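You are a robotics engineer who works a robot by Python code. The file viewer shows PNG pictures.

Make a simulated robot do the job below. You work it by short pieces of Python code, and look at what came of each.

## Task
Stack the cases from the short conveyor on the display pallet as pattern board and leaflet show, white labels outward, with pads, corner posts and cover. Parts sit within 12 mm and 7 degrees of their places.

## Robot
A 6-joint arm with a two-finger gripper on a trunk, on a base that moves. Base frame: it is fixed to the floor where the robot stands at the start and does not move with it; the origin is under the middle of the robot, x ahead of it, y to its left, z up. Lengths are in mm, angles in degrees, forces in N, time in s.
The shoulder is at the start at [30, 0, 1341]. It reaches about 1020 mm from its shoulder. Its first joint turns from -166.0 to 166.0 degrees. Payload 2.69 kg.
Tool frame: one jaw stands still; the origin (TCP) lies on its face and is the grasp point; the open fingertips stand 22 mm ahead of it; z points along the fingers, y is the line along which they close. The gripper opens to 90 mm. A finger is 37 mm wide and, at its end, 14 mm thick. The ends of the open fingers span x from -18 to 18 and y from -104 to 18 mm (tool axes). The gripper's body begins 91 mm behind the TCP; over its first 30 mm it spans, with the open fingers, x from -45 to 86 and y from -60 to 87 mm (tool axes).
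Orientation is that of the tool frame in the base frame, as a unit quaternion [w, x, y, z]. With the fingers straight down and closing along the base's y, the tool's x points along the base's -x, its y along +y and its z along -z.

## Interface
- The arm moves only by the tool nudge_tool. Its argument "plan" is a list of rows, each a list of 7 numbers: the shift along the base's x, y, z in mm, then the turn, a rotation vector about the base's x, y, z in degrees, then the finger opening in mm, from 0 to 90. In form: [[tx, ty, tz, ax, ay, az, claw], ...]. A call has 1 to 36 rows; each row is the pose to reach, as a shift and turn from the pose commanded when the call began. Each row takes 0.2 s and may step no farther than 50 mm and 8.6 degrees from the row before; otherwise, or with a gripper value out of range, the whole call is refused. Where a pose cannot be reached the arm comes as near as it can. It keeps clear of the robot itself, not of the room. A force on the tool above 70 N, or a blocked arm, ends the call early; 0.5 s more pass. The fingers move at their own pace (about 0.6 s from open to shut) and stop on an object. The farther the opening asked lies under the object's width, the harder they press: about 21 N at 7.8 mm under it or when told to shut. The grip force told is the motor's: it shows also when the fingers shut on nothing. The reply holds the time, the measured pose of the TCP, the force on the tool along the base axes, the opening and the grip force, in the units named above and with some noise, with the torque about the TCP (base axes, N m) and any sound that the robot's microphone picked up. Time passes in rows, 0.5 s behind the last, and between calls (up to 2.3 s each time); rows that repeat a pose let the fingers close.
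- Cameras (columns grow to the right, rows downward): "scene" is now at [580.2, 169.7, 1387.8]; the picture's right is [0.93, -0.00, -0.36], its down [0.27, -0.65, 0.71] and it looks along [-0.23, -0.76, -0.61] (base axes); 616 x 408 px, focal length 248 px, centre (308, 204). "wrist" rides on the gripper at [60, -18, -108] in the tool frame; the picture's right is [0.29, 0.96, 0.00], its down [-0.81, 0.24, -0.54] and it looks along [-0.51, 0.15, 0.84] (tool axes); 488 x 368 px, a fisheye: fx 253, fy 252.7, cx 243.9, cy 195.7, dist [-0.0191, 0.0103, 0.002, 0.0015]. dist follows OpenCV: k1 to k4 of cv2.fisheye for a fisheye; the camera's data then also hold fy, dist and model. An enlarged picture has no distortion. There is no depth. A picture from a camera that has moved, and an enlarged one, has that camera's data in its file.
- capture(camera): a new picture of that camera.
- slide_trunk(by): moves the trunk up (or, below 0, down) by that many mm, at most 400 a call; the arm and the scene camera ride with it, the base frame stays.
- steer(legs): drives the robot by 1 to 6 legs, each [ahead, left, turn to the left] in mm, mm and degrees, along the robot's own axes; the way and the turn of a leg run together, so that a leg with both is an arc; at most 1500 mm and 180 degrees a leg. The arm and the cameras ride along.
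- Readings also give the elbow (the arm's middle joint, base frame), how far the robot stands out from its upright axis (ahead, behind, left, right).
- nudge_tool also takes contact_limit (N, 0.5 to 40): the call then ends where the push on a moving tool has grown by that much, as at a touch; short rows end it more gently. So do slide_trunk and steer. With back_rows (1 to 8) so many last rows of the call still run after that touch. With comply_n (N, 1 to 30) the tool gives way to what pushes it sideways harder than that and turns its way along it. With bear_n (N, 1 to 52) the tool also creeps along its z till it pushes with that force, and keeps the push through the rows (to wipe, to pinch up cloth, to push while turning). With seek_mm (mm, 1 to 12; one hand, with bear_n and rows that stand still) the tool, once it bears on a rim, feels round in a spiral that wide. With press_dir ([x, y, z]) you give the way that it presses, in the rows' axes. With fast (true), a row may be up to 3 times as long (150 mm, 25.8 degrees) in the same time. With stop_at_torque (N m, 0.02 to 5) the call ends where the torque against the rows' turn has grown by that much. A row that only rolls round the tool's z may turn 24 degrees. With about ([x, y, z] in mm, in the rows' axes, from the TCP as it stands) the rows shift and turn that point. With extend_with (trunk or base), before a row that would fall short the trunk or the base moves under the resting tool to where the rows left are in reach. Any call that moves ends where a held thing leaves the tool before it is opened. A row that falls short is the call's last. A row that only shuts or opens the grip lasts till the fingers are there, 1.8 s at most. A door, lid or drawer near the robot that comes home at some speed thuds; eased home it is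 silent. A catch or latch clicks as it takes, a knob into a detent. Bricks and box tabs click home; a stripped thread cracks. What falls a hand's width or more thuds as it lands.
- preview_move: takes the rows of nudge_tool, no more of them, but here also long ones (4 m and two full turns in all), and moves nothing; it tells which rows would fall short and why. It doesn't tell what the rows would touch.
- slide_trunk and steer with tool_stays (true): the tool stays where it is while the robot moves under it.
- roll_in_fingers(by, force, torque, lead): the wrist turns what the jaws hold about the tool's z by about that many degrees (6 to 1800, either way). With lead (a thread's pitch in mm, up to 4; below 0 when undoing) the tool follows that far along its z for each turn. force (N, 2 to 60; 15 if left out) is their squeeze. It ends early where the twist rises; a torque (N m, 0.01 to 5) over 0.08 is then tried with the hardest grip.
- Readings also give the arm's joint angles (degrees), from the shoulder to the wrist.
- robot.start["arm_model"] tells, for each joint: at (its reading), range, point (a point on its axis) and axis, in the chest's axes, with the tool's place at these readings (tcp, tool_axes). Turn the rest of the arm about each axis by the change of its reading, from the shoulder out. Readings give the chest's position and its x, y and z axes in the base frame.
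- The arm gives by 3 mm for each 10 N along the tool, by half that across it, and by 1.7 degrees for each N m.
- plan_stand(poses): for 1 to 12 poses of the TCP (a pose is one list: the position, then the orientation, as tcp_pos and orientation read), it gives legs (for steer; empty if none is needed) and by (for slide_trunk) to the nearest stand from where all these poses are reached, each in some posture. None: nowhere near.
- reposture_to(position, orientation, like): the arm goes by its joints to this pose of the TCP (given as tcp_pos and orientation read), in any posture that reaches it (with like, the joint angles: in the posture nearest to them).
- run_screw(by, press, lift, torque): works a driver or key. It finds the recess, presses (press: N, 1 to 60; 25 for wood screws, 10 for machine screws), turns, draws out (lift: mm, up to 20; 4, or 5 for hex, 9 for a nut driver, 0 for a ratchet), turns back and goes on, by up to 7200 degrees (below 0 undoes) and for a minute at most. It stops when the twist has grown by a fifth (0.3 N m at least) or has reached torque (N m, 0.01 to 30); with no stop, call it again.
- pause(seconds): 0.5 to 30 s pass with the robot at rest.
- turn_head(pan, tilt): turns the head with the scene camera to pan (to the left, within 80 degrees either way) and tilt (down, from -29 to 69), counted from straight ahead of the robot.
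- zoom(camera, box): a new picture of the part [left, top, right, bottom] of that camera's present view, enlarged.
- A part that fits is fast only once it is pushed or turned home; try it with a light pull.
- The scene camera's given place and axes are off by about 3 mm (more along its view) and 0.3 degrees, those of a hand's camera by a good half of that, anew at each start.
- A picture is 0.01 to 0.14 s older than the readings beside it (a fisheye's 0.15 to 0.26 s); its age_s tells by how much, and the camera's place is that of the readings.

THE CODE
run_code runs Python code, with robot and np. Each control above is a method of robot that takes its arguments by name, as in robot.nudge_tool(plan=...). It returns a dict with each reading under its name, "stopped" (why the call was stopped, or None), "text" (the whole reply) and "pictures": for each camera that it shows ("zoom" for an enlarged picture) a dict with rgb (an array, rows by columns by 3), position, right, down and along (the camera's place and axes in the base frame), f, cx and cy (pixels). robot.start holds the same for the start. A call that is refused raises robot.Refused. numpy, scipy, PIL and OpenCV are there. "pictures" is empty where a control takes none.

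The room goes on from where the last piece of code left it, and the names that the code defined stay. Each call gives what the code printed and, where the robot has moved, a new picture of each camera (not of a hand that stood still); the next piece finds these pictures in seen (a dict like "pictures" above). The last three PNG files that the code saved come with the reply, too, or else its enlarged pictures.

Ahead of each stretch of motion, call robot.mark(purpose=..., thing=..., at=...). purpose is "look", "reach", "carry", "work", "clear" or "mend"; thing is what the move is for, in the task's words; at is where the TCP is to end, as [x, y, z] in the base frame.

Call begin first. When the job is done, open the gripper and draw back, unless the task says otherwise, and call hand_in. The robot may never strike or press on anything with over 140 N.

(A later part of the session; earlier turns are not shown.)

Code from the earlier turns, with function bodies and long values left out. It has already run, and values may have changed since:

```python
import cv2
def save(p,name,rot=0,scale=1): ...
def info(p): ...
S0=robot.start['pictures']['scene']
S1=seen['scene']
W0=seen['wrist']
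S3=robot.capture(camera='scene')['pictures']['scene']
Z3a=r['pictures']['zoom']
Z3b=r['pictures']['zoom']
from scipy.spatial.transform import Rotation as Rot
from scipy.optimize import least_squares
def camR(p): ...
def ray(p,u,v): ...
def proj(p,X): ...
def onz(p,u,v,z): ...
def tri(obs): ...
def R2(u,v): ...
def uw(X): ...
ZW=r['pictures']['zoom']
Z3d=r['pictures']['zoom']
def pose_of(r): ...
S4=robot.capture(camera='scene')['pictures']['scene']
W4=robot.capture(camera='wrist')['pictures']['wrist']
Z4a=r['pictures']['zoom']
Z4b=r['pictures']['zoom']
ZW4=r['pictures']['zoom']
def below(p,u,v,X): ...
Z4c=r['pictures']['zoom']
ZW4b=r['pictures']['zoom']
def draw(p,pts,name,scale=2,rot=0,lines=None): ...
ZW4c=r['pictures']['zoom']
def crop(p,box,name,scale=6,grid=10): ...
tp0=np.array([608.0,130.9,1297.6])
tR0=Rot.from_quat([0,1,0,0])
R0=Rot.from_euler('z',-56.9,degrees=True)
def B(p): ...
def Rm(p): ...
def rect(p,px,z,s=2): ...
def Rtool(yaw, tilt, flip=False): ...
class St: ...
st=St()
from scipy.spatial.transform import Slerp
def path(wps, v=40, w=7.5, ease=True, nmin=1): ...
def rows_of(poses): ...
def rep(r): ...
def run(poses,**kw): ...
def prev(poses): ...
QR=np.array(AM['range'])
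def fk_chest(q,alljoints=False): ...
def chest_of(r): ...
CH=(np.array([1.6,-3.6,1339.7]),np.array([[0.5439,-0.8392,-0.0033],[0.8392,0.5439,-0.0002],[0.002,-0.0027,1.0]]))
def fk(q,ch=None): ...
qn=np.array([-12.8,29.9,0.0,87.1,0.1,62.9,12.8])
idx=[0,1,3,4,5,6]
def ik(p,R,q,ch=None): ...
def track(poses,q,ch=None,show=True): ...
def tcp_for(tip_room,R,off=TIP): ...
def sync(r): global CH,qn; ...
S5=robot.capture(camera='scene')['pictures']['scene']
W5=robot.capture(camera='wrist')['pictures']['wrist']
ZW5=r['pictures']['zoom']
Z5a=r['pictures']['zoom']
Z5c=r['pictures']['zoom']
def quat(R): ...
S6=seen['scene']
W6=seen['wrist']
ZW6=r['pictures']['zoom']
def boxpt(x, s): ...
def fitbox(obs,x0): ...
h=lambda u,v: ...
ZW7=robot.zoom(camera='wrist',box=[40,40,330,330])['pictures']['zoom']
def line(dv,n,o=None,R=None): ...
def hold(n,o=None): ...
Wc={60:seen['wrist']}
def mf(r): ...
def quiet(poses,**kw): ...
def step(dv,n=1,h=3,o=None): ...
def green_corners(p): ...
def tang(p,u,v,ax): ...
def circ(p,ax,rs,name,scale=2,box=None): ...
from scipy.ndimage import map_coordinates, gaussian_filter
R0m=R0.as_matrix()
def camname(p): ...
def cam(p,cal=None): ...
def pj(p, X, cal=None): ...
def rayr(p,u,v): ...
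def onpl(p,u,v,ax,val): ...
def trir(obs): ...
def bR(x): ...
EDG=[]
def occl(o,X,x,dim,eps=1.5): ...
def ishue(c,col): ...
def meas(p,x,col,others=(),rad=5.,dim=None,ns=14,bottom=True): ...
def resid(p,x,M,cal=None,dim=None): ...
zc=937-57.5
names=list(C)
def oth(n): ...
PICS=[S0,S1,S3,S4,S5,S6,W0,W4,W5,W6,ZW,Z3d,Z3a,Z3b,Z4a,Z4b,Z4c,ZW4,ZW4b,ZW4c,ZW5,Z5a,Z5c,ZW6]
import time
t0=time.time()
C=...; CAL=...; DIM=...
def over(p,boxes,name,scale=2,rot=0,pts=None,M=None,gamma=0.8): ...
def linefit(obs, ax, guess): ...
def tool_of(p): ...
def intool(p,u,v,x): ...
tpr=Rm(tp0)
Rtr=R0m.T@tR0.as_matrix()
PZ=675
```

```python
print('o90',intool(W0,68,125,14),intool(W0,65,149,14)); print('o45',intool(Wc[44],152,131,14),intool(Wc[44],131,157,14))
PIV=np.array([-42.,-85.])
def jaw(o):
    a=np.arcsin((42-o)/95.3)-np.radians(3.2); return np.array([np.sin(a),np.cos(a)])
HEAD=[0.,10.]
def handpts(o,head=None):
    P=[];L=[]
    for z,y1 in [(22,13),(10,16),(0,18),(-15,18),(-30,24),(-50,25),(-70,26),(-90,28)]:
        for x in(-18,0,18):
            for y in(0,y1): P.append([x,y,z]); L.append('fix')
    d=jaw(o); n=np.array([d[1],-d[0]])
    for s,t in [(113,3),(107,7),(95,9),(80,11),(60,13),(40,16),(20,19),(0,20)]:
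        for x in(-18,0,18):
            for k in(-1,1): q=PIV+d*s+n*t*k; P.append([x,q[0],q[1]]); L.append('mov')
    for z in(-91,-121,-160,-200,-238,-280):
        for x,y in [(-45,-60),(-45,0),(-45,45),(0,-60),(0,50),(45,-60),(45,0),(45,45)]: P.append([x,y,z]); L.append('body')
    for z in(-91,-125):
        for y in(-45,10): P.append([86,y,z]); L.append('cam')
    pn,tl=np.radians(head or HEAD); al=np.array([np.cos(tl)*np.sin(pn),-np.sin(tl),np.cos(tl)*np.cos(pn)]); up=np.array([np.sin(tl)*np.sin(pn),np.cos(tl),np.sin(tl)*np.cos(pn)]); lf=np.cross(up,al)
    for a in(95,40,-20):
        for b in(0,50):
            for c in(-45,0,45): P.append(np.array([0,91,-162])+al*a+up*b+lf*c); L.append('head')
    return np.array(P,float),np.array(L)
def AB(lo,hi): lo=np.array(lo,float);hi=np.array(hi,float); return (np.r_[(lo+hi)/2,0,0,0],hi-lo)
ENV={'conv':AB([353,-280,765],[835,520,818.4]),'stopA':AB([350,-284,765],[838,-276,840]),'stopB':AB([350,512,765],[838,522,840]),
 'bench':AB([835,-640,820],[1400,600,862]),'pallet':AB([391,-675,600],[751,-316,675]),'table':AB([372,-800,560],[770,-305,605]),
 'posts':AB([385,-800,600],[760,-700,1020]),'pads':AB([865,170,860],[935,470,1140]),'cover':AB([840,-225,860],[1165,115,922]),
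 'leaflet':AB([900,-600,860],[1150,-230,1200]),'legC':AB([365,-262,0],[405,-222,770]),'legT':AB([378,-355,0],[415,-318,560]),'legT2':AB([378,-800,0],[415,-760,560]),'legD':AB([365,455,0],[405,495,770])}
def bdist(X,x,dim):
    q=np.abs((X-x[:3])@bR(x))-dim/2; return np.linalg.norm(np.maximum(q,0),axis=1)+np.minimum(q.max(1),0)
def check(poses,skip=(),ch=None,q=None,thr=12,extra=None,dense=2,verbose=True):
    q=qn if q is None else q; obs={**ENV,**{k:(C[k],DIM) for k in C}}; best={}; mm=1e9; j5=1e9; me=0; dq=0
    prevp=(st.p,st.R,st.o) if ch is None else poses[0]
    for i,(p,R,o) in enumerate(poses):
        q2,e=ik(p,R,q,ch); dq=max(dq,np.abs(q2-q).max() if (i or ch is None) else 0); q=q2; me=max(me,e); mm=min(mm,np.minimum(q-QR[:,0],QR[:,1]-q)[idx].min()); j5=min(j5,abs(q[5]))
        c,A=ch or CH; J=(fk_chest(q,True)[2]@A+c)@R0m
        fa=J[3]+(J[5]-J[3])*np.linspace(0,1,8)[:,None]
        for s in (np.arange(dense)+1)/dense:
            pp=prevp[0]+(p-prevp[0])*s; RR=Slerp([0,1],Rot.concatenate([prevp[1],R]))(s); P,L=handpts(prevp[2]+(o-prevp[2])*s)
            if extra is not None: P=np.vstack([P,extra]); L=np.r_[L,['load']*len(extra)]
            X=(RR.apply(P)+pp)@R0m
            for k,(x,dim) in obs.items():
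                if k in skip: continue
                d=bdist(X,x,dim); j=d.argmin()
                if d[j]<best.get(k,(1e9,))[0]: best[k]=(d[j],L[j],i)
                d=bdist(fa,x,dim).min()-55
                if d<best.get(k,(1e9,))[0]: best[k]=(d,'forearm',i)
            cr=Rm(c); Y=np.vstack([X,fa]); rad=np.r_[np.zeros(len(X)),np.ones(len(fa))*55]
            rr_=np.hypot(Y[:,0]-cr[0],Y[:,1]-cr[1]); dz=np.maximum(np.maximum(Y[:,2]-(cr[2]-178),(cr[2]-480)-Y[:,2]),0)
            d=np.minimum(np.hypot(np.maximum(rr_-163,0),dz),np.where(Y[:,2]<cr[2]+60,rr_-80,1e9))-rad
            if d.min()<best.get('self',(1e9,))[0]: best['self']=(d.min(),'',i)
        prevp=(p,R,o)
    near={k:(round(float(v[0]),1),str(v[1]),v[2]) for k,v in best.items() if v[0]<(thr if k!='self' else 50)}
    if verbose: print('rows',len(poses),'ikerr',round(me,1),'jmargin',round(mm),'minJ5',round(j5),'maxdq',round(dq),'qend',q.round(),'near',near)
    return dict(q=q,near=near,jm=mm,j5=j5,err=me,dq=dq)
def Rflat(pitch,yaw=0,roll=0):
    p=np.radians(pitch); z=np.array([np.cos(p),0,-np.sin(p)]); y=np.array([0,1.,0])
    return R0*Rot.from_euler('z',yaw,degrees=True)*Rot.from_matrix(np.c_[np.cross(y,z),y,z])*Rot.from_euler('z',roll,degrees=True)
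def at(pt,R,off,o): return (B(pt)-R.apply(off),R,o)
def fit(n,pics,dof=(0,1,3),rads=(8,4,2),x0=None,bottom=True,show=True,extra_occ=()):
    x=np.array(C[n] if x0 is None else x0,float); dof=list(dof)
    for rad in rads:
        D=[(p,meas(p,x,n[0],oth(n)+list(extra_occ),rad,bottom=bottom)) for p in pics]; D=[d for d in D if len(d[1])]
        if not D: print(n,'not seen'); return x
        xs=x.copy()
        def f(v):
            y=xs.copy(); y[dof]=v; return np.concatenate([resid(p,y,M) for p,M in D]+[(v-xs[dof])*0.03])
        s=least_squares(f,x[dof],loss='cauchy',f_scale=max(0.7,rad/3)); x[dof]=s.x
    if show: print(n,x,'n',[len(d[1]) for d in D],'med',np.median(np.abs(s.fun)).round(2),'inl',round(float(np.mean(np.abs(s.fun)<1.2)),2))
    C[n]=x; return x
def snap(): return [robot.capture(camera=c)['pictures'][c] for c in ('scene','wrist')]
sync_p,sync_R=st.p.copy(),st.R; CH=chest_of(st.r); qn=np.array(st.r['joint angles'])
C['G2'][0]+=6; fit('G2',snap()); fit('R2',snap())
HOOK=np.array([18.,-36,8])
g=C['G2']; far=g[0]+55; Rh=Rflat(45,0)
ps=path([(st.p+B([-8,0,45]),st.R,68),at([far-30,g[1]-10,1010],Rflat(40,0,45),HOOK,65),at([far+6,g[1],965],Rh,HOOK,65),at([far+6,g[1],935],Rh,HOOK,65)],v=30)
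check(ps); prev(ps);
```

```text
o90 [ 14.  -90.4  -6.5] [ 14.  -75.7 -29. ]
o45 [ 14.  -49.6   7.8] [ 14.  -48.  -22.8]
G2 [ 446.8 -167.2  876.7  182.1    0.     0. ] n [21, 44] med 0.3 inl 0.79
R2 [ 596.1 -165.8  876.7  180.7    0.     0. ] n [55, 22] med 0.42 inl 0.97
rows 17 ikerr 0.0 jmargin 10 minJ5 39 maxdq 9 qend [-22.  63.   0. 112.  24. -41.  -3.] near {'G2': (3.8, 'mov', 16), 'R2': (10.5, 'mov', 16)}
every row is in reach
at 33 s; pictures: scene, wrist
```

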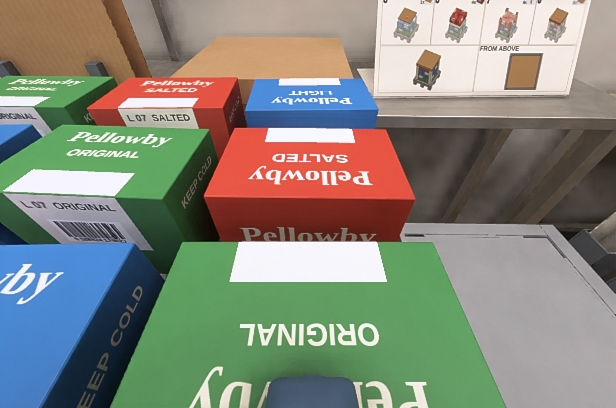

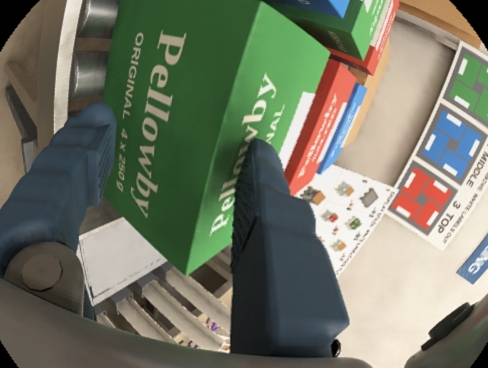

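```python
HOOK=np.array([18.,-36,3])
ps=path([(st.p+B([-8,0,45]),st.R,68),at([far-30,g[1]-10,1010],Rflat(40,0,45),HOOK,65),at([far+4,g[1],965],Rh,HOOK,65),at([far+4,g[1],935],Rh,HOOK,65)],v=30)
robot.mark(purpose='reach',thing='far edge of the green case',at=list(map(float,ps[-1][0])))
r=quiet(ps+[ps[-1]]*2)
robot.mark(purpose='work',thing='draw the green case to the front rail',at=list(map(float,st.p+B([-65,0,0]))))
r=quiet(line([-28,0,0],5),contact_limit=14); st.R=Rh
fit('G2',snap(),rads=(25,10,4,2))
```

```text
tcp [ 516.3 -130.5  950.1] cmd [ 516.4 -131.2  949.8] F [-0.   0.3 -0. ] T [-20.  25.   0.] o 65.7 g 0.1 
tcp [ 490.4 -132.2  952.2] cmd [ 488.4 -131.2  949.8] F [ 5.9 -0.4  6.1] T [  0. -36. 200.] o 65.7 g 0.1 
G2 [ 426.8 -166.7  876.7  179.7    0.     0. ] n [17, 17] med 0.17 inl 1.0
at 39 s; pictures: scene, wrist
```

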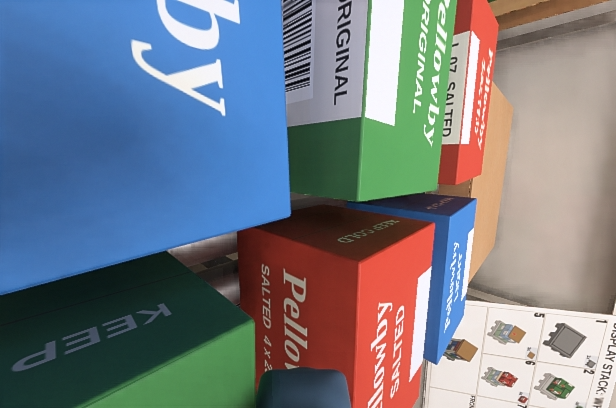

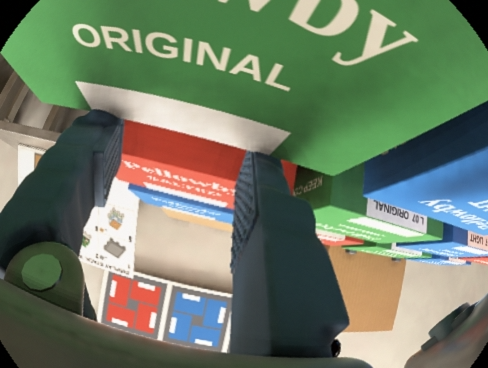

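```python
r=quiet(line([-43,0,0],9),contact_limit=6); st.R=Rh
fit('G2',snap(),x0=C['G2']-[43 if not r['stopped'] else 10,0,0,0,0,0],rads=(25,10,4,2),dof=(0,1,2,3,4))
```

```text
tcp [ 485.3 -130.4  953. ] cmd [ 485.3 -130.4  953. ] F [-0.4  0.4  0.3] T [36.  0. 10.] o 65.7 g 0.1 stopped in row 3: the force on the tool changed by as much as was aske
G2 [ 406.7 -152.6  869.6  165.2   10.     0. ] n [4, 14] med 0.03 inl 0.96
at 40 s; pictures: scene, wrist
```

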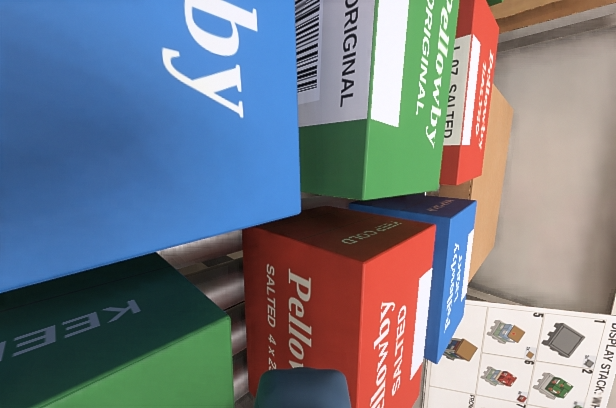

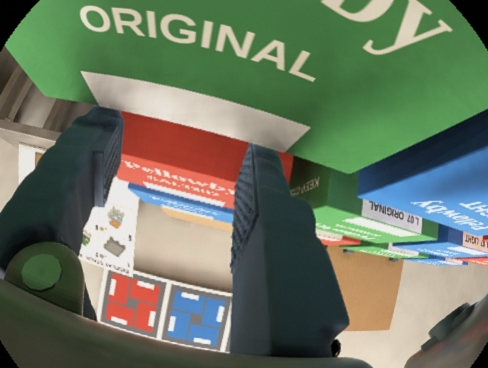

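```python
def search(n,pics,x0,offs,dof=(0,1,3),rad=4,**kw):
    best=None
    for d in offs:
        x=np.array(x0,float)+d; sc=0
        for p in pics:
            M=meas(p,x,n[0],oth(n),rad,ns=8)
            if len(M): sc+=np.exp(-0.5*(resid(p,x,M)/2.0)**2).sum()
        if best is None or sc>best[0]: best=(sc,x)
    return fit(n,pics,dof=dof,x0=best[1],rads=(5,3,2),**kw)
def grid(da=(0,),db=(0,),dy=(0,)): return [np.array([a,b,0,y,0,0.]) for a in da for b in db for y in dy]
pics=snap()
x=search('G2',pics,[420,-166.7,876.7,179.7,0,0],grid(range(-30,9,3),(0,),(-3,0,3)))
fit('G2',pics,dof=(0,1,2,3,4),rads=(3,2)); C['G2']=x
over(pics[0],[(x,DIM)],'a.png'); over(pics[1],[(x,DIM)],'b.png')
print(st.r['text'])
```

```text
G2 [ 414.5 -163.4  876.7  180.     0.     0. ] n [6, 19] med 0.37 inl 1.0
G2 [ 415.  -163.1  876.   179.9    0.3    0. ] n [7, 21] med 0.08 inl 1.0
time: 39.9
tcp_pos: [155.8, -477.8, 953.0]
orientation: [0.339, 0.436, 0.813, -0.183]
force: [0.1, 0.5, 0.3]
ft_torque: [0.02, -0.03, 0.01]
opening: 65.7
grip_force: 0.1
joint angles: [-23.5, 62.1, 0.0, 117.9, 22.9, -45.7, -0.1]
elbow: [24.0, -313.9, 1496.3]
joints allow a turn about the tool's z of: [170.0, -170.0]
trunk travel left (down, up): [-410.0, 130.0]
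robot x, y, heading: [-301.9, -78.1, -57.1]
stands out: [611.0, 270.0, 290.0, 270.0]
chest position: [-300.5, -82.2, 1340.0]
chest axes: [[0.5435, -0.8394, -0.0033], [0.8394, 0.5435, -0.0011], [0.0027, -0.0022, 1.0]]
head pan, tilt: [0.0, 10.0]
stopped in row 3: the force on the tool changed by as much as was asked; the commanded pose now lies on the row's line, as far along as the tool got
at 40 s; pictures: a.png, b.png
```

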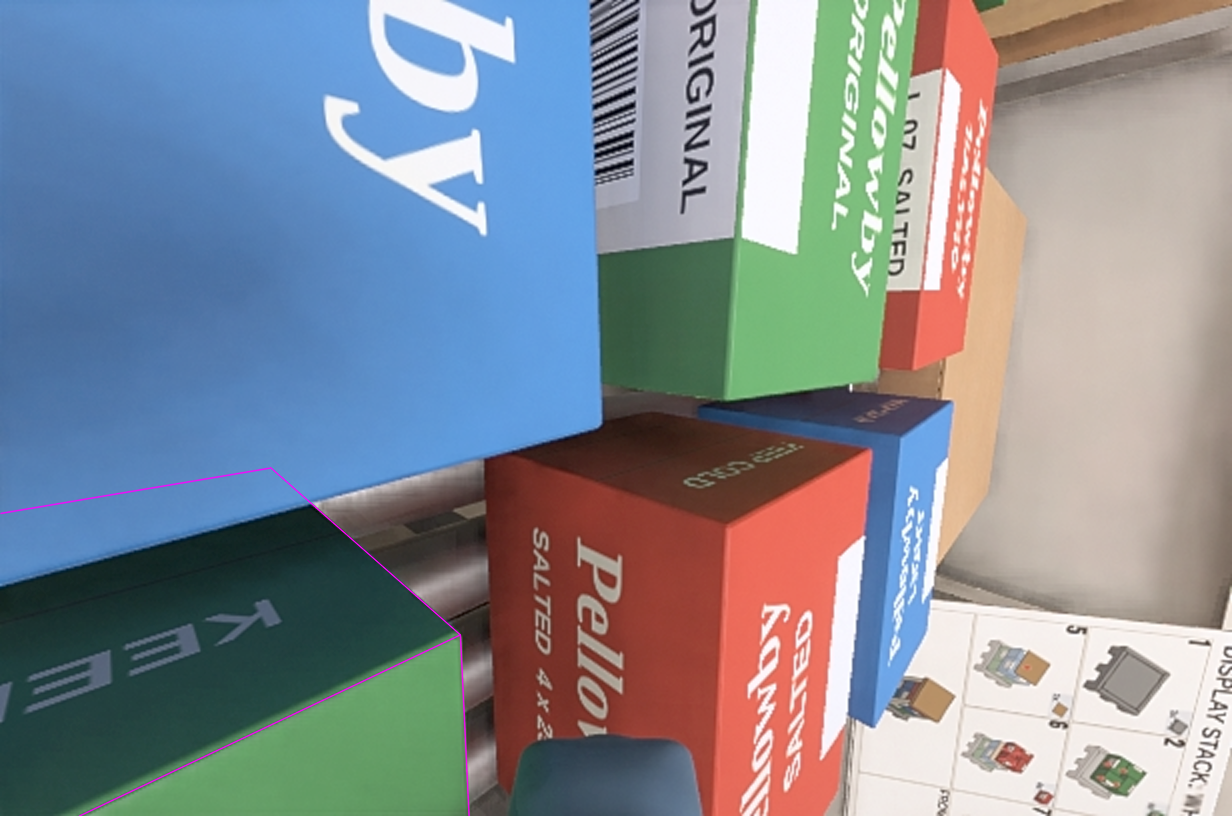

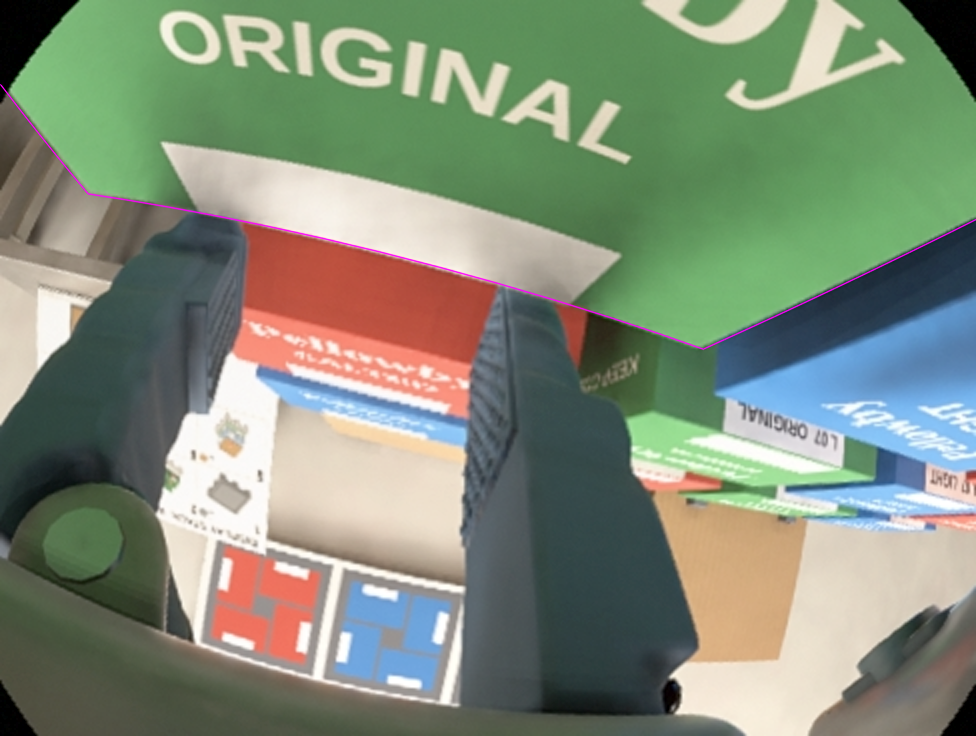

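```python
r=quiet([(st.p+B([-3,0,-2.5]),Rh,65)]+[(st.p+B([-3-2.5*i,0,-2.5]),Rh,65) for i in range(1,9)],contact_limit=16); st.R=Rh
pics=snap(); x=search('G2',pics,C['G2'],grid(range(-18,4,3),(0,),(-3,0,3)))
fit('G2',pics,dof=(0,1,2,3,4),rads=(3,2)); C['G2']=x
```

```text
tcp [ 465.  -130.3  952.4] cmd [ 462.3 -130.4  950.5] F [ 5.3 -1.3  6.3] T [-91. -12.  70.] o 65.7 g 0.0 
G2 [ 401.8 -160.6  876.7  178.6    0.     0. ] n [9, 21] med 0.24 inl 1.0
G2 [ 401.5 -160.9  877.2  178.9   -0.2    0. ] n [6, 22] med 0.05 inl 1.0
at 42 s; pictures: scene, wrist
```

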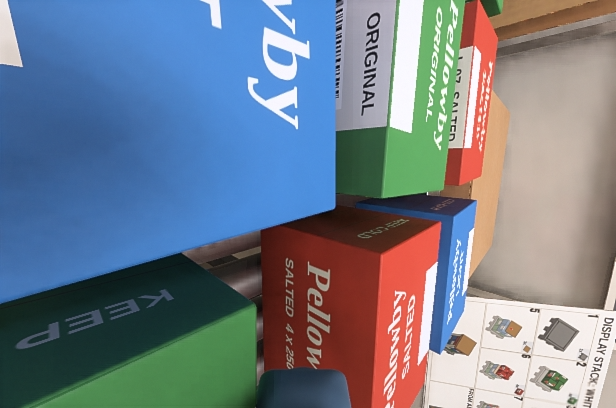

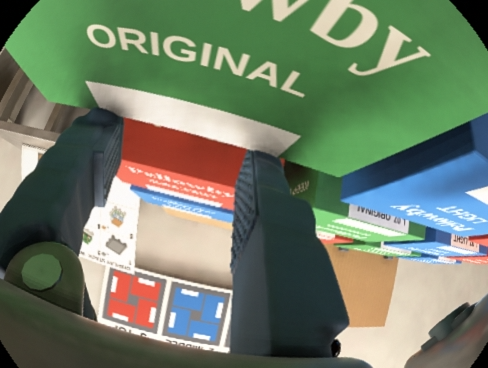

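```python
r=quiet(line([-22,0,0],5)); 
pics=snap(); x=search('G2',pics,C['G2']-[22,0,0,0,0,0],grid(range(-6,7,3),(-3,0,3,6),(-3,0,3)))
fit('G2',pics,dof=(0,1,2,3,4),rads=(3,2)); C['G2']=x
def CHat(a,b,zc_,yaw=0):
    Rr=(R0*Rot.from_euler('z',yaw,degrees=True)).as_matrix(); c=B([a,b,zc_]); 
    return c+Rr@[4,0,0], Rr.T
# stands for the fork: pick at rail, deliver at pallet, push to the back
FORK=np.array([-18.5,-36,22.])
keys={'pick':at([350,-160,814],Rflat(0),FORK,65),'drag':at([295,-160,822],Rflat(0),FORK,65),'carry':at([300,-300,800],Rflat(-12),FORK,65),
      'del_r':at([388,-552,675],Rflat(0),FORK,65),'del_l':at([388,-410,675],Rflat(0),FORK,65),'push':at([605,-552,735],Rflat(35),FORK,65),'del3':at([430,-552,915],Rflat(0),FORK,65)}
for stand in [(-290,-330,1090),(-260,-400,1090),(-300,-350,1140)]:
    print(stand)
    for k,pz in keys.items():
        print('  ',k,end=' '); check([pz],ch=CHat(*stand),q=np.array([0,70,0,120,0,-80,0.]),skip=('G2',),thr=15)
```

```text
tcp [ 444.4 -129.5  952.6] cmd [ 440.3 -130.4  950.5] F [ 8.   0.  10.2] T [-80. -67. 110.] o 65.7 g 0.0 
G2 [ 381.9 -161.   876.7  178.8    0.     0. ] n [7, 22] med 0.07 inl 1.0
G2 [ 381.9 -160.5  876.4  178.5    0.8    0. ] n [8, 19] med 0.19 inl 0.97
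(-290, -330, 1090)
   pick rows 1 ikerr 0.0 jmargin 21 minJ5 94 maxdq 0 qend [-31.  73.   0. 112.  31. -94.   3.] near {'conv': (1.1, 'mov', 0)}
   drag rows 1 ikerr 0.0 jmargin 15 minJ5 100 maxdq 0 qend [ -35.   72.    0.  120.   36. -100.    7.] near {}
   carry rows 1 ikerr 0.0 jmargin -6 minJ5 121 maxdq 0 qend [ -12.   84.    0.  116.   14. -121.    5.] near {}
   del_r rows 1 ikerr 0.0 jmargin 23 minJ5 92 maxdq 0 qend [ 26.  93.   0.  89. -26. -92.  -1.] near {'pallet': (1.1, 'mov', 0)}
   del_l rows 1 ikerr 0.0 jmargin 17 minJ5 98 maxdq 0 qend [  6.  93.   0.  95.  -6. -98.  -1.] near {'pallet': (1.1, 'mov', 0)}
   push rows 1 ikerr 0.0 jmargin 40 minJ5 20 maxdq 0 qend [ 16.  78.   0.  64. -41. -20.  30.] near {}
   del3 rows 1 ikerr 0.0 jmargin 33 minJ5 82 maxdq 0 qend [ 23.  60.   0. 111. -24. -82.   3.] near {}
(-260, -400, 1090)
   pick rows 1 ikerr 0.0 jmargin 23 minJ5 92 maxdq 0 qend [-41.  73.   0. 109.  41. -92.   2.] near {'conv': (1.1, 'mov', 0)}
   drag rows 1 ikerr 0.0 jmargin 19 minJ5 96 maxdq 0 qend [-46.  72.   0. 116.  47. -96.   6.] near {}
   carry rows 1 ikerr 0.0 jmargin -5 minJ5 120 maxdq 0 qend [ -26.   84.    0.  116.   30. -120.   10.] near {}
   del_r rows 1 ikerr 0.0 jmargin 15 minJ5 100 maxdq 0 qend [  18.   93.    0.   97.  -18. -100.   -3.] near {'pallet': (1.1, 'mov', 0)}
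   del_l rows 1 ikerr 0.0 jmargin 12 minJ5 103 maxdq 0 qend [  -4.   93.    0.  100.    4. -103.    1.] near {'pallet': (1.1, 'mov', 0)}
   push rows 1 ikerr 0.0 jmargin 45 minJ5 26 maxdq 0 qend [ 11.  73.   0.  77. -20. -26.  12.] near {}
   del3 rows 1 ikerr 0.0 jmargin 27 minJ5 88 maxdq 0 qend [ 16.  59.   0. 120. -16. -88.   0.] near {}
(-300, -350, 1140)
   pick rows 1 ikerr 0.0 jmargin 22 minJ5 93 maxdq 0 qend [-32.  80.   0. 103.  32. -93.   2.] near {'conv': (1.1, 'mov', 0)}
   drag rows 1 ikerr 0.0 jmargin 17 minJ5 98 maxdq 0 qend [-37.  79.   0. 111.  37. -98.   6.] near {}
   carry rows 1 ikerr 0.0 jmargin -4 minJ5 119 maxdq 0 qend [ -15.   91.    0.  107.   17. -119.    5.] near {}
   del_r rows 1 ikerr 0.0 jmargin 18 minJ5 90 maxdq 0 qend [ 23. 100.   0.  80. -23. -90.  -0.] near {'pallet': (1.1, 'mov', 0)}
   del_l rows 1 ikerr 0.0 jmargin 18 minJ5 95 maxdq 0 qend [  3. 100.   0.  85.  -3. -95.  -0.] near {'pallet': (1.1, 'mov', 0)}
   push rows 1 ikerr 0.0 jmargin 33 minJ5 19 maxdq 0 qend [ 14.  85.   0.  56. -38. -19.  28.] near {}
   del3 rows 1 ikerr 0.0 jmargin 31 minJ5 84 maxdq 0 qend [ 21.  67.   0. 107. -21. -84.   2.] near {}
at 44 s; pictures: scene, wrist
```

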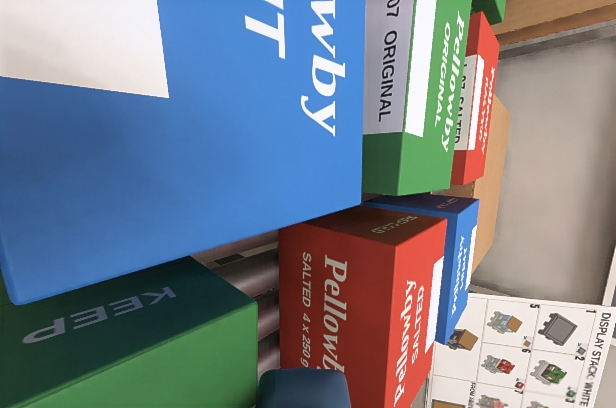

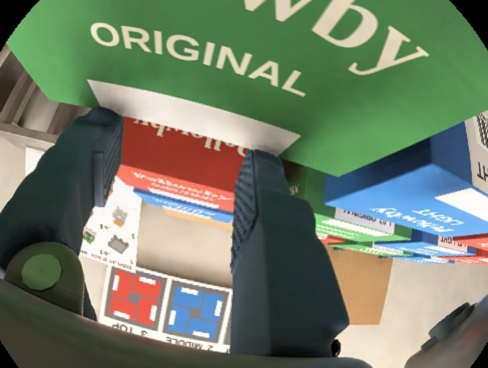

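```python
for stand in [(-300,-340,1030)]:
    keys['carry']=at([310,-300,800],Rflat(-10),FORK,65); keys['push']=at([605,-552,755],Rflat(20),FORK,65)
    for k,pz in keys.items():
        print('  ',k,end=' '); check([pz],ch=CHat(*stand),q=np.array([0,70,0,120,0,-80,0.]),skip=('G2',),thr=15)
def go(wps,v=40,w=7.5,hold_=0,chk=True,skip=(),thr=10,extra=None,**kw):
    ps=path(wps,v=v,w=w)
    if chk:
        c=check(ps,skip=skip,thr=thr,extra=extra,verbose=False)
        bad={k:x for k,x in c['near'].items() if x[0]<(0 if k!='self' else 15)}
        if c['err']>1 or c['jm']<1.5 or c['j5']<10 or c['dq']>30 or bad:
            print('NOT RUN',c); raise RuntimeError('path check failed')
    return quiet(ps+[ps[-1]]*hold_,**kw)
_run=run
def run(poses,**kw):
    global CH,qn
    Rl=poses[-1][1]; r=_run(poses,**kw); CH=chest_of(r); qn=np.array(r['joint angles'],float); return r
def basepos():
    x,y,hd=st.r['robot x, y, heading']; return np.r_[Rm([x,y,0])[:2],hd+56.9]
def drive(a,b,yaw=0.,**kw):
    bp=basepos(); d=Rot.from_euler('z',-bp[2],degrees=True).apply([a-bp[0],b-bp[1],0]); dy=yaw-bp[2]
    r=robot.steer(legs=[[float(d[0]),float(d[1]),float(dy) if abs(dy)>3 else 0.]],**kw); sync(r); print('base',basepos(),'tcp',Rm(st.p),'F',Rm(r['force']),r['stopped'] or ''); return r
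def trunk(zs,**kw):
    r=robot.slide_trunk(by=float(zs-st.r['chest position'][2]),**kw); sync(r); print('chest z',r['chest position'][2],'tcp',Rm(st.p),'F',Rm(r['force']),r['stopped'] or ''); return r
robot.mark(purpose='clear',thing='green case at the rail',at=list(map(float,st.p+B([6,0,45]))))
r=go([(st.p+B([7,0,8]),Rh,65),(st.p+B([4,0,48]),Rh,65)],v=25,skip=('G2',))
robot.mark(purpose='reach',thing='underside of the green case',at=list(map(float,B([310,-125,792]))))
drive(-300,-340)
trunk(1030,tool_stays=True)
pics=snap(); fit('G2',pics)
```

```text
pick rows 1 ikerr 0.0 jmargin 25 minJ5 90 maxdq 0 qend [-31.  65.   0. 116.  31. -90.   0.] near {'conv': (1.1, 'mov', 0)}
   drag rows 1 ikerr 0.0 jmargin 20 minJ5 95 maxdq 0 qend [-35.  63.   0. 124.  36. -95.   4.] near {}
   carry rows 1 ikerr 0.0 jmargin 0 minJ5 115 maxdq 0 qend [ -13.   74.    0.  122.   14. -115.    4.] near {}
   del_r rows 1 ikerr 0.0 jmargin 23 minJ5 92 maxdq 0 qend [ 24.  84.   0.  98. -24. -92.  -1.] near {'pallet': (1.1, 'mov', 0)}
   del_l rows 1 ikerr 0.0 jmargin 18 minJ5 97 maxdq 0 qend [  5.  84.   0. 103.  -5. -97.  -1.] near {'pallet': (1.1, 'mov', 0)}
   push rows 1 ikerr 0.0 jmargin 44 minJ5 37 maxdq 0 qend [ 16.  74.   0.  71. -25. -37.  15.] near {}
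   del3 rows 1 ikerr 0.0 jmargin 33 minJ5 77 maxdq 0 qend [ 22.  52.   0. 114. -22. -77.   5.] near {}
NOT RUN {'q': array([-25.8,  55. ,   0. , 126.4,  25. , -46.3,   0.9]), 'near': {}, 'jm': np.float64(20.554361784464973), 'j5': np.float64(46.26586924808222), 'err': np.float64(4.357081733228139e-12), 'dq': np.float64(95.4119483498959)}
Traceback (most recent call last):
  File "code45", line 26, in <module>
    r=go([(st.p+B([7,0,8]),Rh,65),(st.p+B([4,0,48]),Rh,65)],v=25,skip=('G2',))
  File "code45", line 12, in go
    print('NOT RUN',c); raise RuntimeError('path check failed')
                        ^^^^^^^^^^^^^^^^^^^^^^^^^^^^^^^^^^^^^^^
RuntimeError: path check failed
at 44 s; pictures: none, as the robot has not moved
```

```python
CH=chest_of(st.r); qn=np.array(st.r['joint angles'],float)
r=go([(st.p+B([7,0,8]),Rh,65),(st.p+B([4,0,48]),Rh,65)],v=25,skip=('G2',))
robot.mark(purpose='reach',thing='underside of the green case',at=list(map(float,B([310,-125,792]))))
drive(-315,-340)
trunk(1020,tool_stays=True)
pics=snap(); fit('G2',pics)
```

```text
tcp [ 444.5 -130.2  999.2] cmd [ 444.3 -130.4  998.5] F [0.1 0.5 0. ] T [ 5.  8. 10.] o 65.7 g 0.1 
base [-315.3 -341.4   -0.1] tcp [ 228.9 -174.9  998.7] F [-0.8 -0.5 -0.7] 
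chest z 1022.6 tcp [ 230.8 -174.9  999.7] F [-0.1  0.6 -0.3] 
G2 [ 381.4 -160.5  876.7  178.5    0.     0. ] n [71, 81] med 0.27 inl 0.97
at 52 s; pictures: scene, wrist
```

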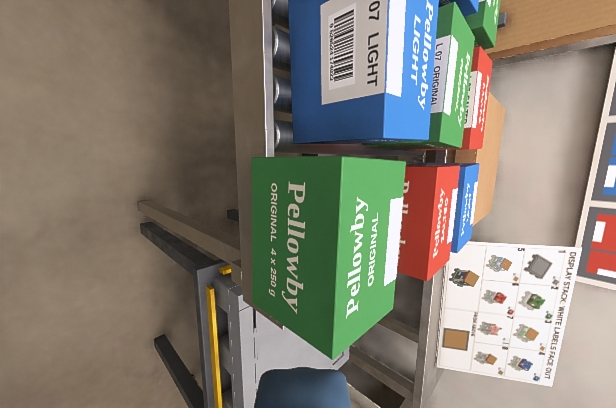

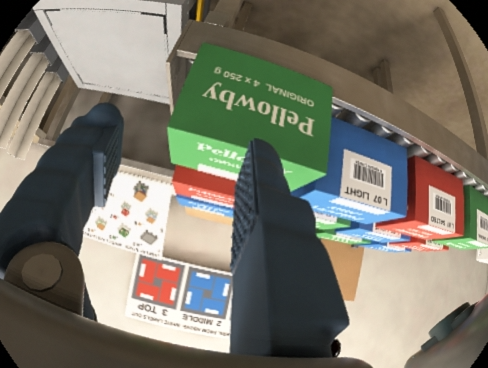

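```python
S10,W10=pics
Z10=robot.zoom(camera='scene',box=[130,190,350,408])['pictures']['zoom']; save(Z10,'b.png',90,2)
ZW10=robot.zoom(camera='wrist',box=[20,0,240,120])['pictures']['zoom']
g=C['G2']; Rf=Rflat(0,-1.0)
r=go([at([285,g[1],880],Rflat(15),FORK,65),at([305,g[1],810],Rf,FORK,65)],hold_=3)
pics=snap(); S11,W11=pics; fit('G2',pics)
t_,R_=pose_of(r); P,L=handpts(65); X=(R_.apply(P[(L=='fix')|(L=='mov')])+t_)@R0m
over(W11,[(C['G2'],DIM),ENV['conv']],'a.png',pts=X)
```

```text
tcp [ 281.8 -123.8  789.4] cmd [ 283.6 -124.1  791.5] F [ 0.3  0.1 -0.1] T [ 14.   3. -10.] o 65.7 g 0.0 
G2 [ 382.3 -160.5  876.7  178.7    0.     0. ] n [49, 16] med 0.13 inl 1.0
at 55 s; pictures: scene, wrist, b.png, a.png
```

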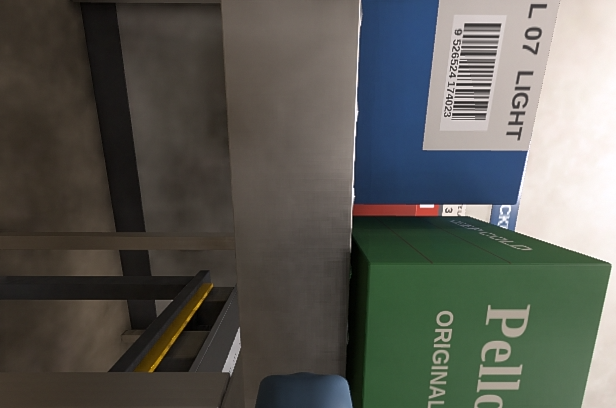

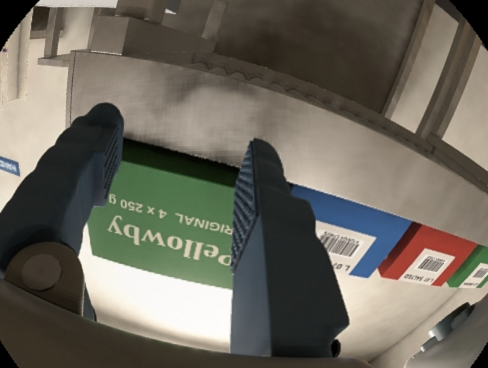

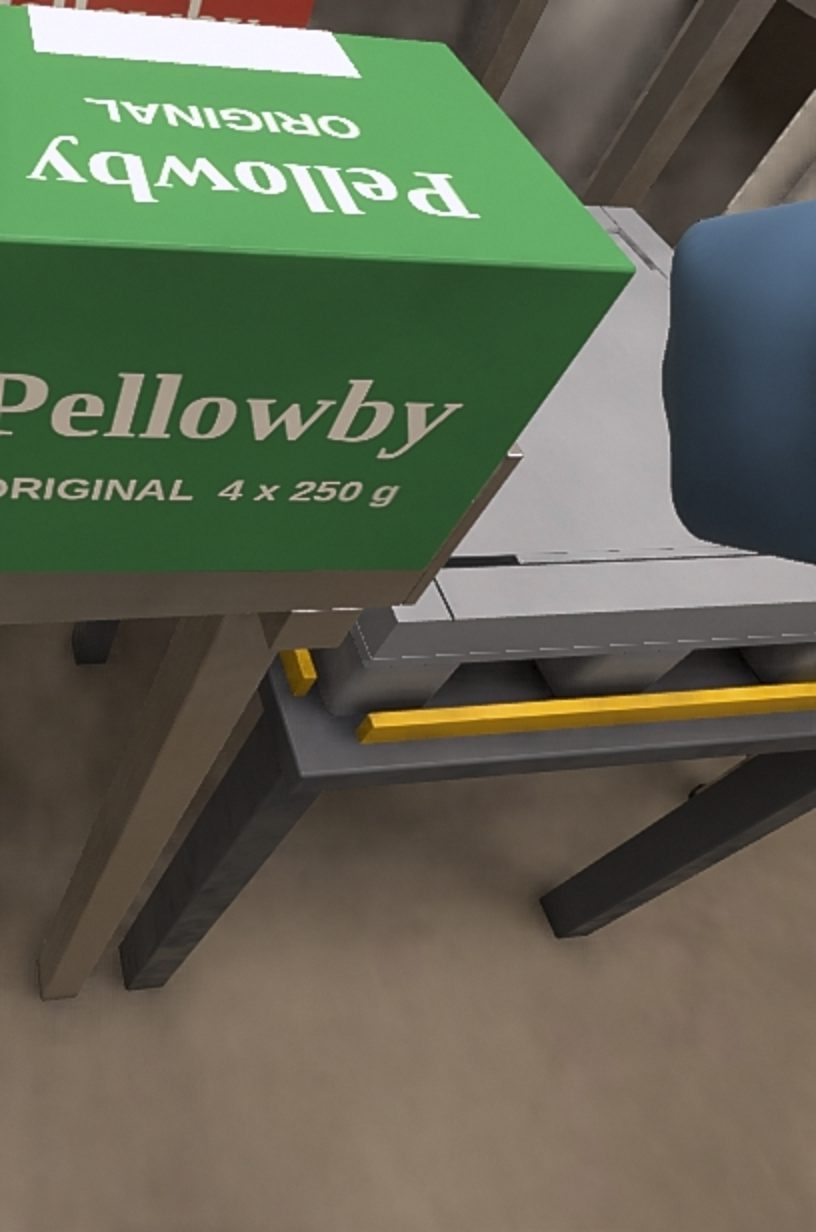

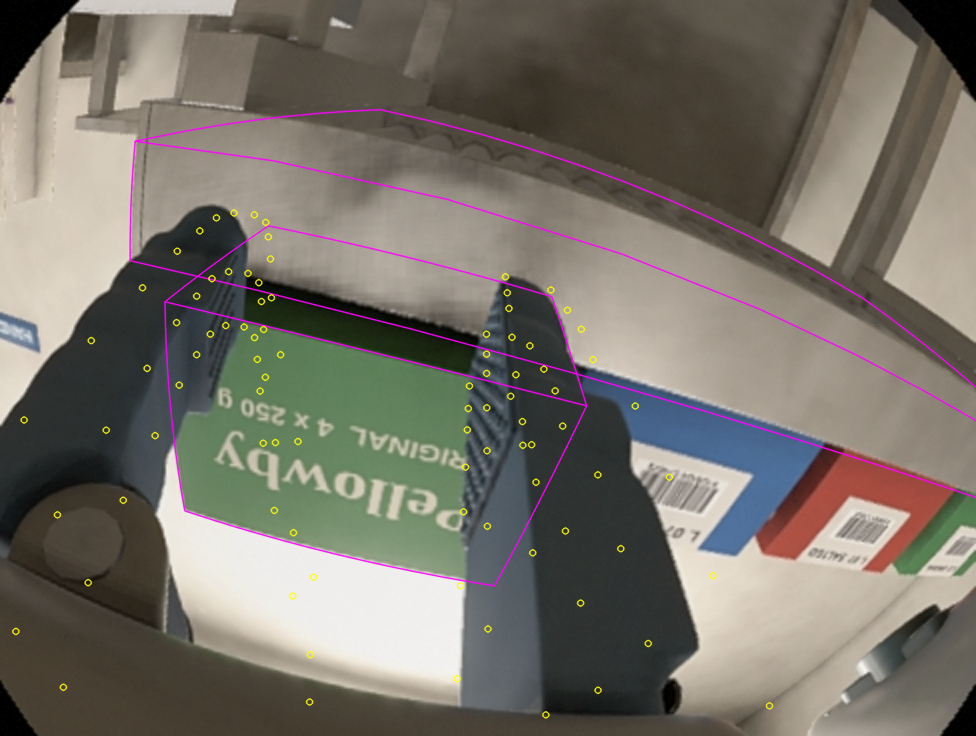

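```python
print('rail outer top',linefit([(W11,*h(250,275)),(W11,*h(470,333)),(W11,*h(800,437)),(S11,354,200),(S11,348,360),(ZW6,*h(110,0)),(ZW6,*h(258,640)),(Z5c,*h(338,10)),(Z5c,*h(342,85)),(ZW7,*h(75,0)),(ZW7,*h(148,320))],1,None))
print('rail bottom',linefit([(W11,*h(250,105)),(W11,*h(450,135)),(S11,230,200),(S11,224,50)],1,None))
def r90(u,v): return h(1232-1-v,u)
print('table corner',trir([(Z10,*r90(302,773)),(S11,210,271)]), 'yellow',trir([(Z10,*r90(372,715)),(S11,211,284)]),'pallet corner',trir([(Z10,*r90(394,621)),(ZW5,*h(876,590))]),onpl(Z10,*r90(372,660),0,390))
print('pallet front edge',[onpl(Z10,*r90(u,v),2,675) for u,v in [(394,621),(815,601)]])
Z11=robot.zoom(camera='scene',box=[230,300,390,408])['pictures']['zoom']; save((255*(Z11['rgb']/255.)**.6).astype(np.uint8),'a.png',90,2)
```

```text
rail outer top (array([353.8, 814.9]), array([-1.7, -0.8,  2. , -0.2,  0.1, -0.7, -0.9, -0.6, -0.5,  1.1,  1.3]))
rail bottom (array([361.2, 744.7]), array([ 1.6, -1.7, -0.6,  0.7]))
table corner (array([ 302.2, -138.2,  764.1]), [array([  16.2, -111.9]), array([ 36.7, 158.4])]) yellow (array([ 320.1, -160.5,  761. ]), [array([  14.1, -118. ]), array([ 40.1, 142.6])]) pallet corner (array([ 388.6, -317. ,  673.1]), [array([-0.2,  0.5]), array([0.1, 0.2])]) [ 390.  -321.5  633. ]
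pallet front edge [array([ 387.7, -315.4,  675. ]), array([ 389.1, -552.1,  675. ])]
at 55 s; pictures: a.png
```

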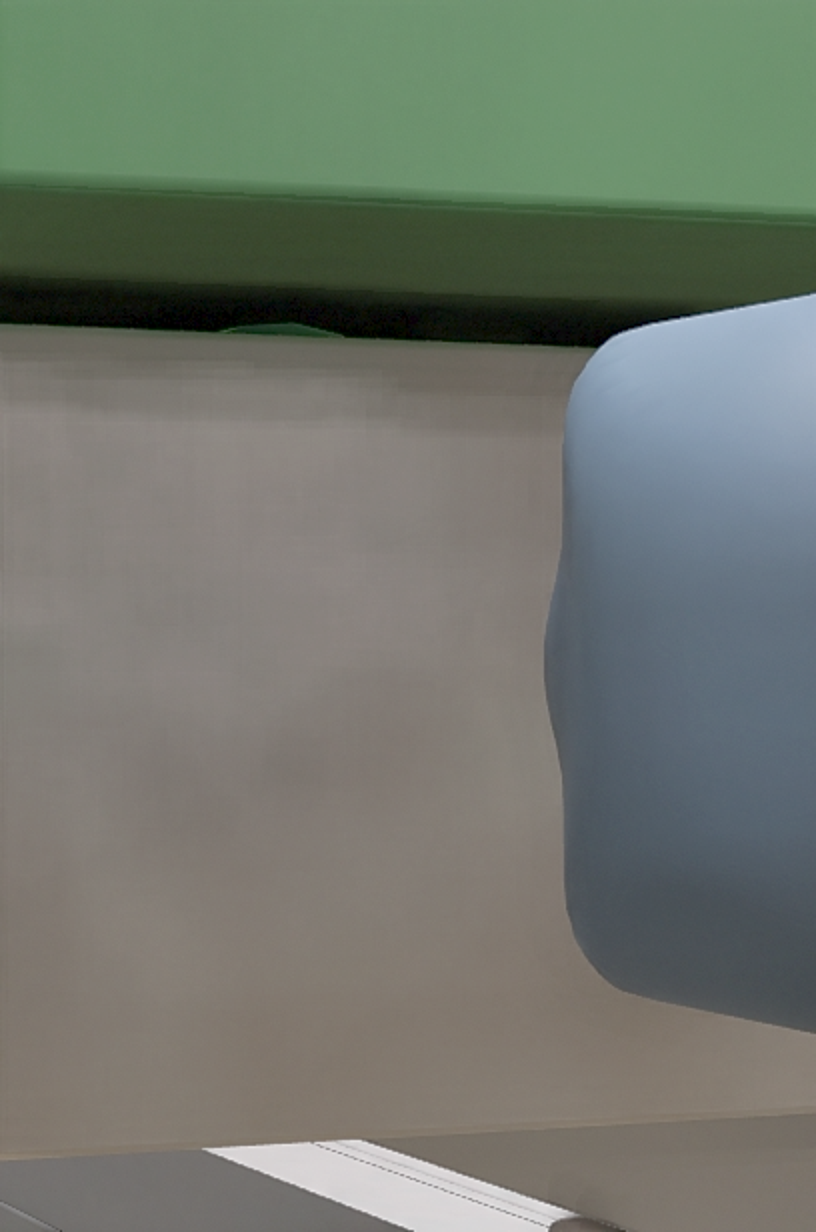

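```python
ENV['conv']=AB([353.8,-280,745],[835,520,815]); ENV['roll']=AB([366,-270,780],[822,510,818.4])
def tipnow(off=None):
    p,R=pose_of(st.r); return Rm(p+R.apply(FORK if off is None else off))
print('tip',tipnow())
r=go([at([351,g[1],813],Rf,FORK,65)],v=20,hold_=3,skip=('conv','G2'),contact_limit=4); st.R=Rf; print('tip',tipnow()); F0=mf(r)
robot.mark(purpose='work',thing='lift the near edge of the green case onto the fingers',at=list(map(float,st.p+B([0,0,12]))))
r=go([at([351,g[1],826],Rf,FORK,65)],v=5,hold_=4,chk=False); print('tip',tipnow())
pics=snap(); fit('G2',pics,dof=(0,1,2,3,4,5),rads=(10,5,2))
```

```text
tip [ 303.2 -160.2  808. ]
tcp [ 330.4 -122.6  794.3] cmd [ 329.6 -124.1  794.5] F [-0.2  0.1 -0.2] T [-17.  11.  20.] o 65.7 g 0.0 
tip [ 351.9 -158.9  812.8]
tcp [ 330.2 -122.5  805.8] cmd [ 329.6 -124.1  807.5] F [ 0.7  0.7 -5.7] T [410.  43.  70.] o 65.5 g 0.1 
tip [ 351.6 -159.1  823.8]
G2 [ 387.4 -161.9  880.9  178.8   -0.8    0.7] n [40, 8] med 0.11 inl 1.0
at 59 s; pictures: scene, wrist
```

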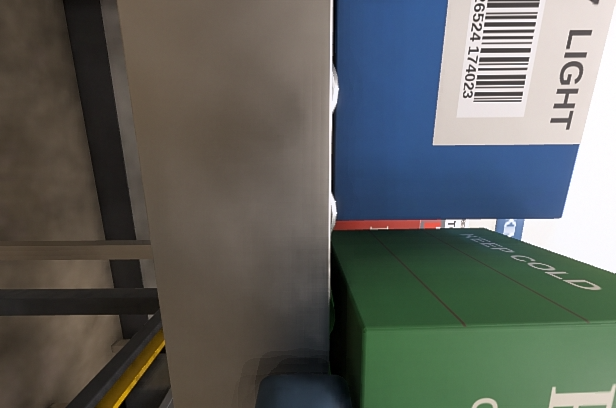

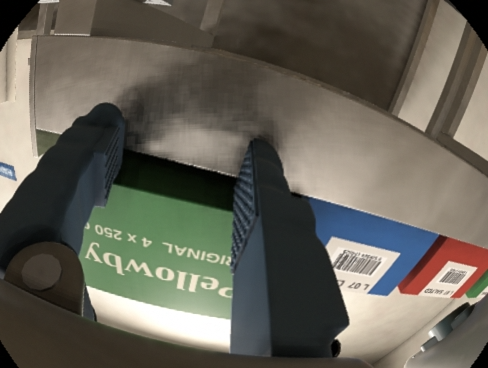

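```python
def toolang(r=None):
    p,R=pose_of(r or st.r); M=R0m.T@R.as_matrix()
    return np.degrees([np.arctan2(M[1,2],M[0,2]),-np.arcsin(M[2,2]),np.arcsin(M[2,1])])  # yaw, pitch down, +y side up
print(toolang())
def gam(p,g=.6): return (255*(p['rgb']/255.)**g).astype(np.uint8)
Za=robot.zoom(camera='scene',box=[290,330,410,408])['pictures']['zoom']; save(gam(Za,.5),'a.png',90,2)
Zb=robot.zoom(camera='wrist',box=[20,90,330,300])['pictures']['zoom']
x=fit('G2',pics+[Za,Zb],dof=(0,1,2,3,4,5),rads=(6,3,2),x0=[385,-160.5,880,178.7,-3,0])
over(Zb,[(x,DIM)],'b.png',gamma=.5); over(pics[0],[(x,DIM)],'c.png',gamma=.5)
```

```text
[-1.   0.2  0.7]
G2 [ 387.4 -162.   881.1  178.8   -1.     0.9] n [39, 10, 5, 10] med 0.16 inl 0.99
at 59 s; pictures: a.png, b.png, c.png
```

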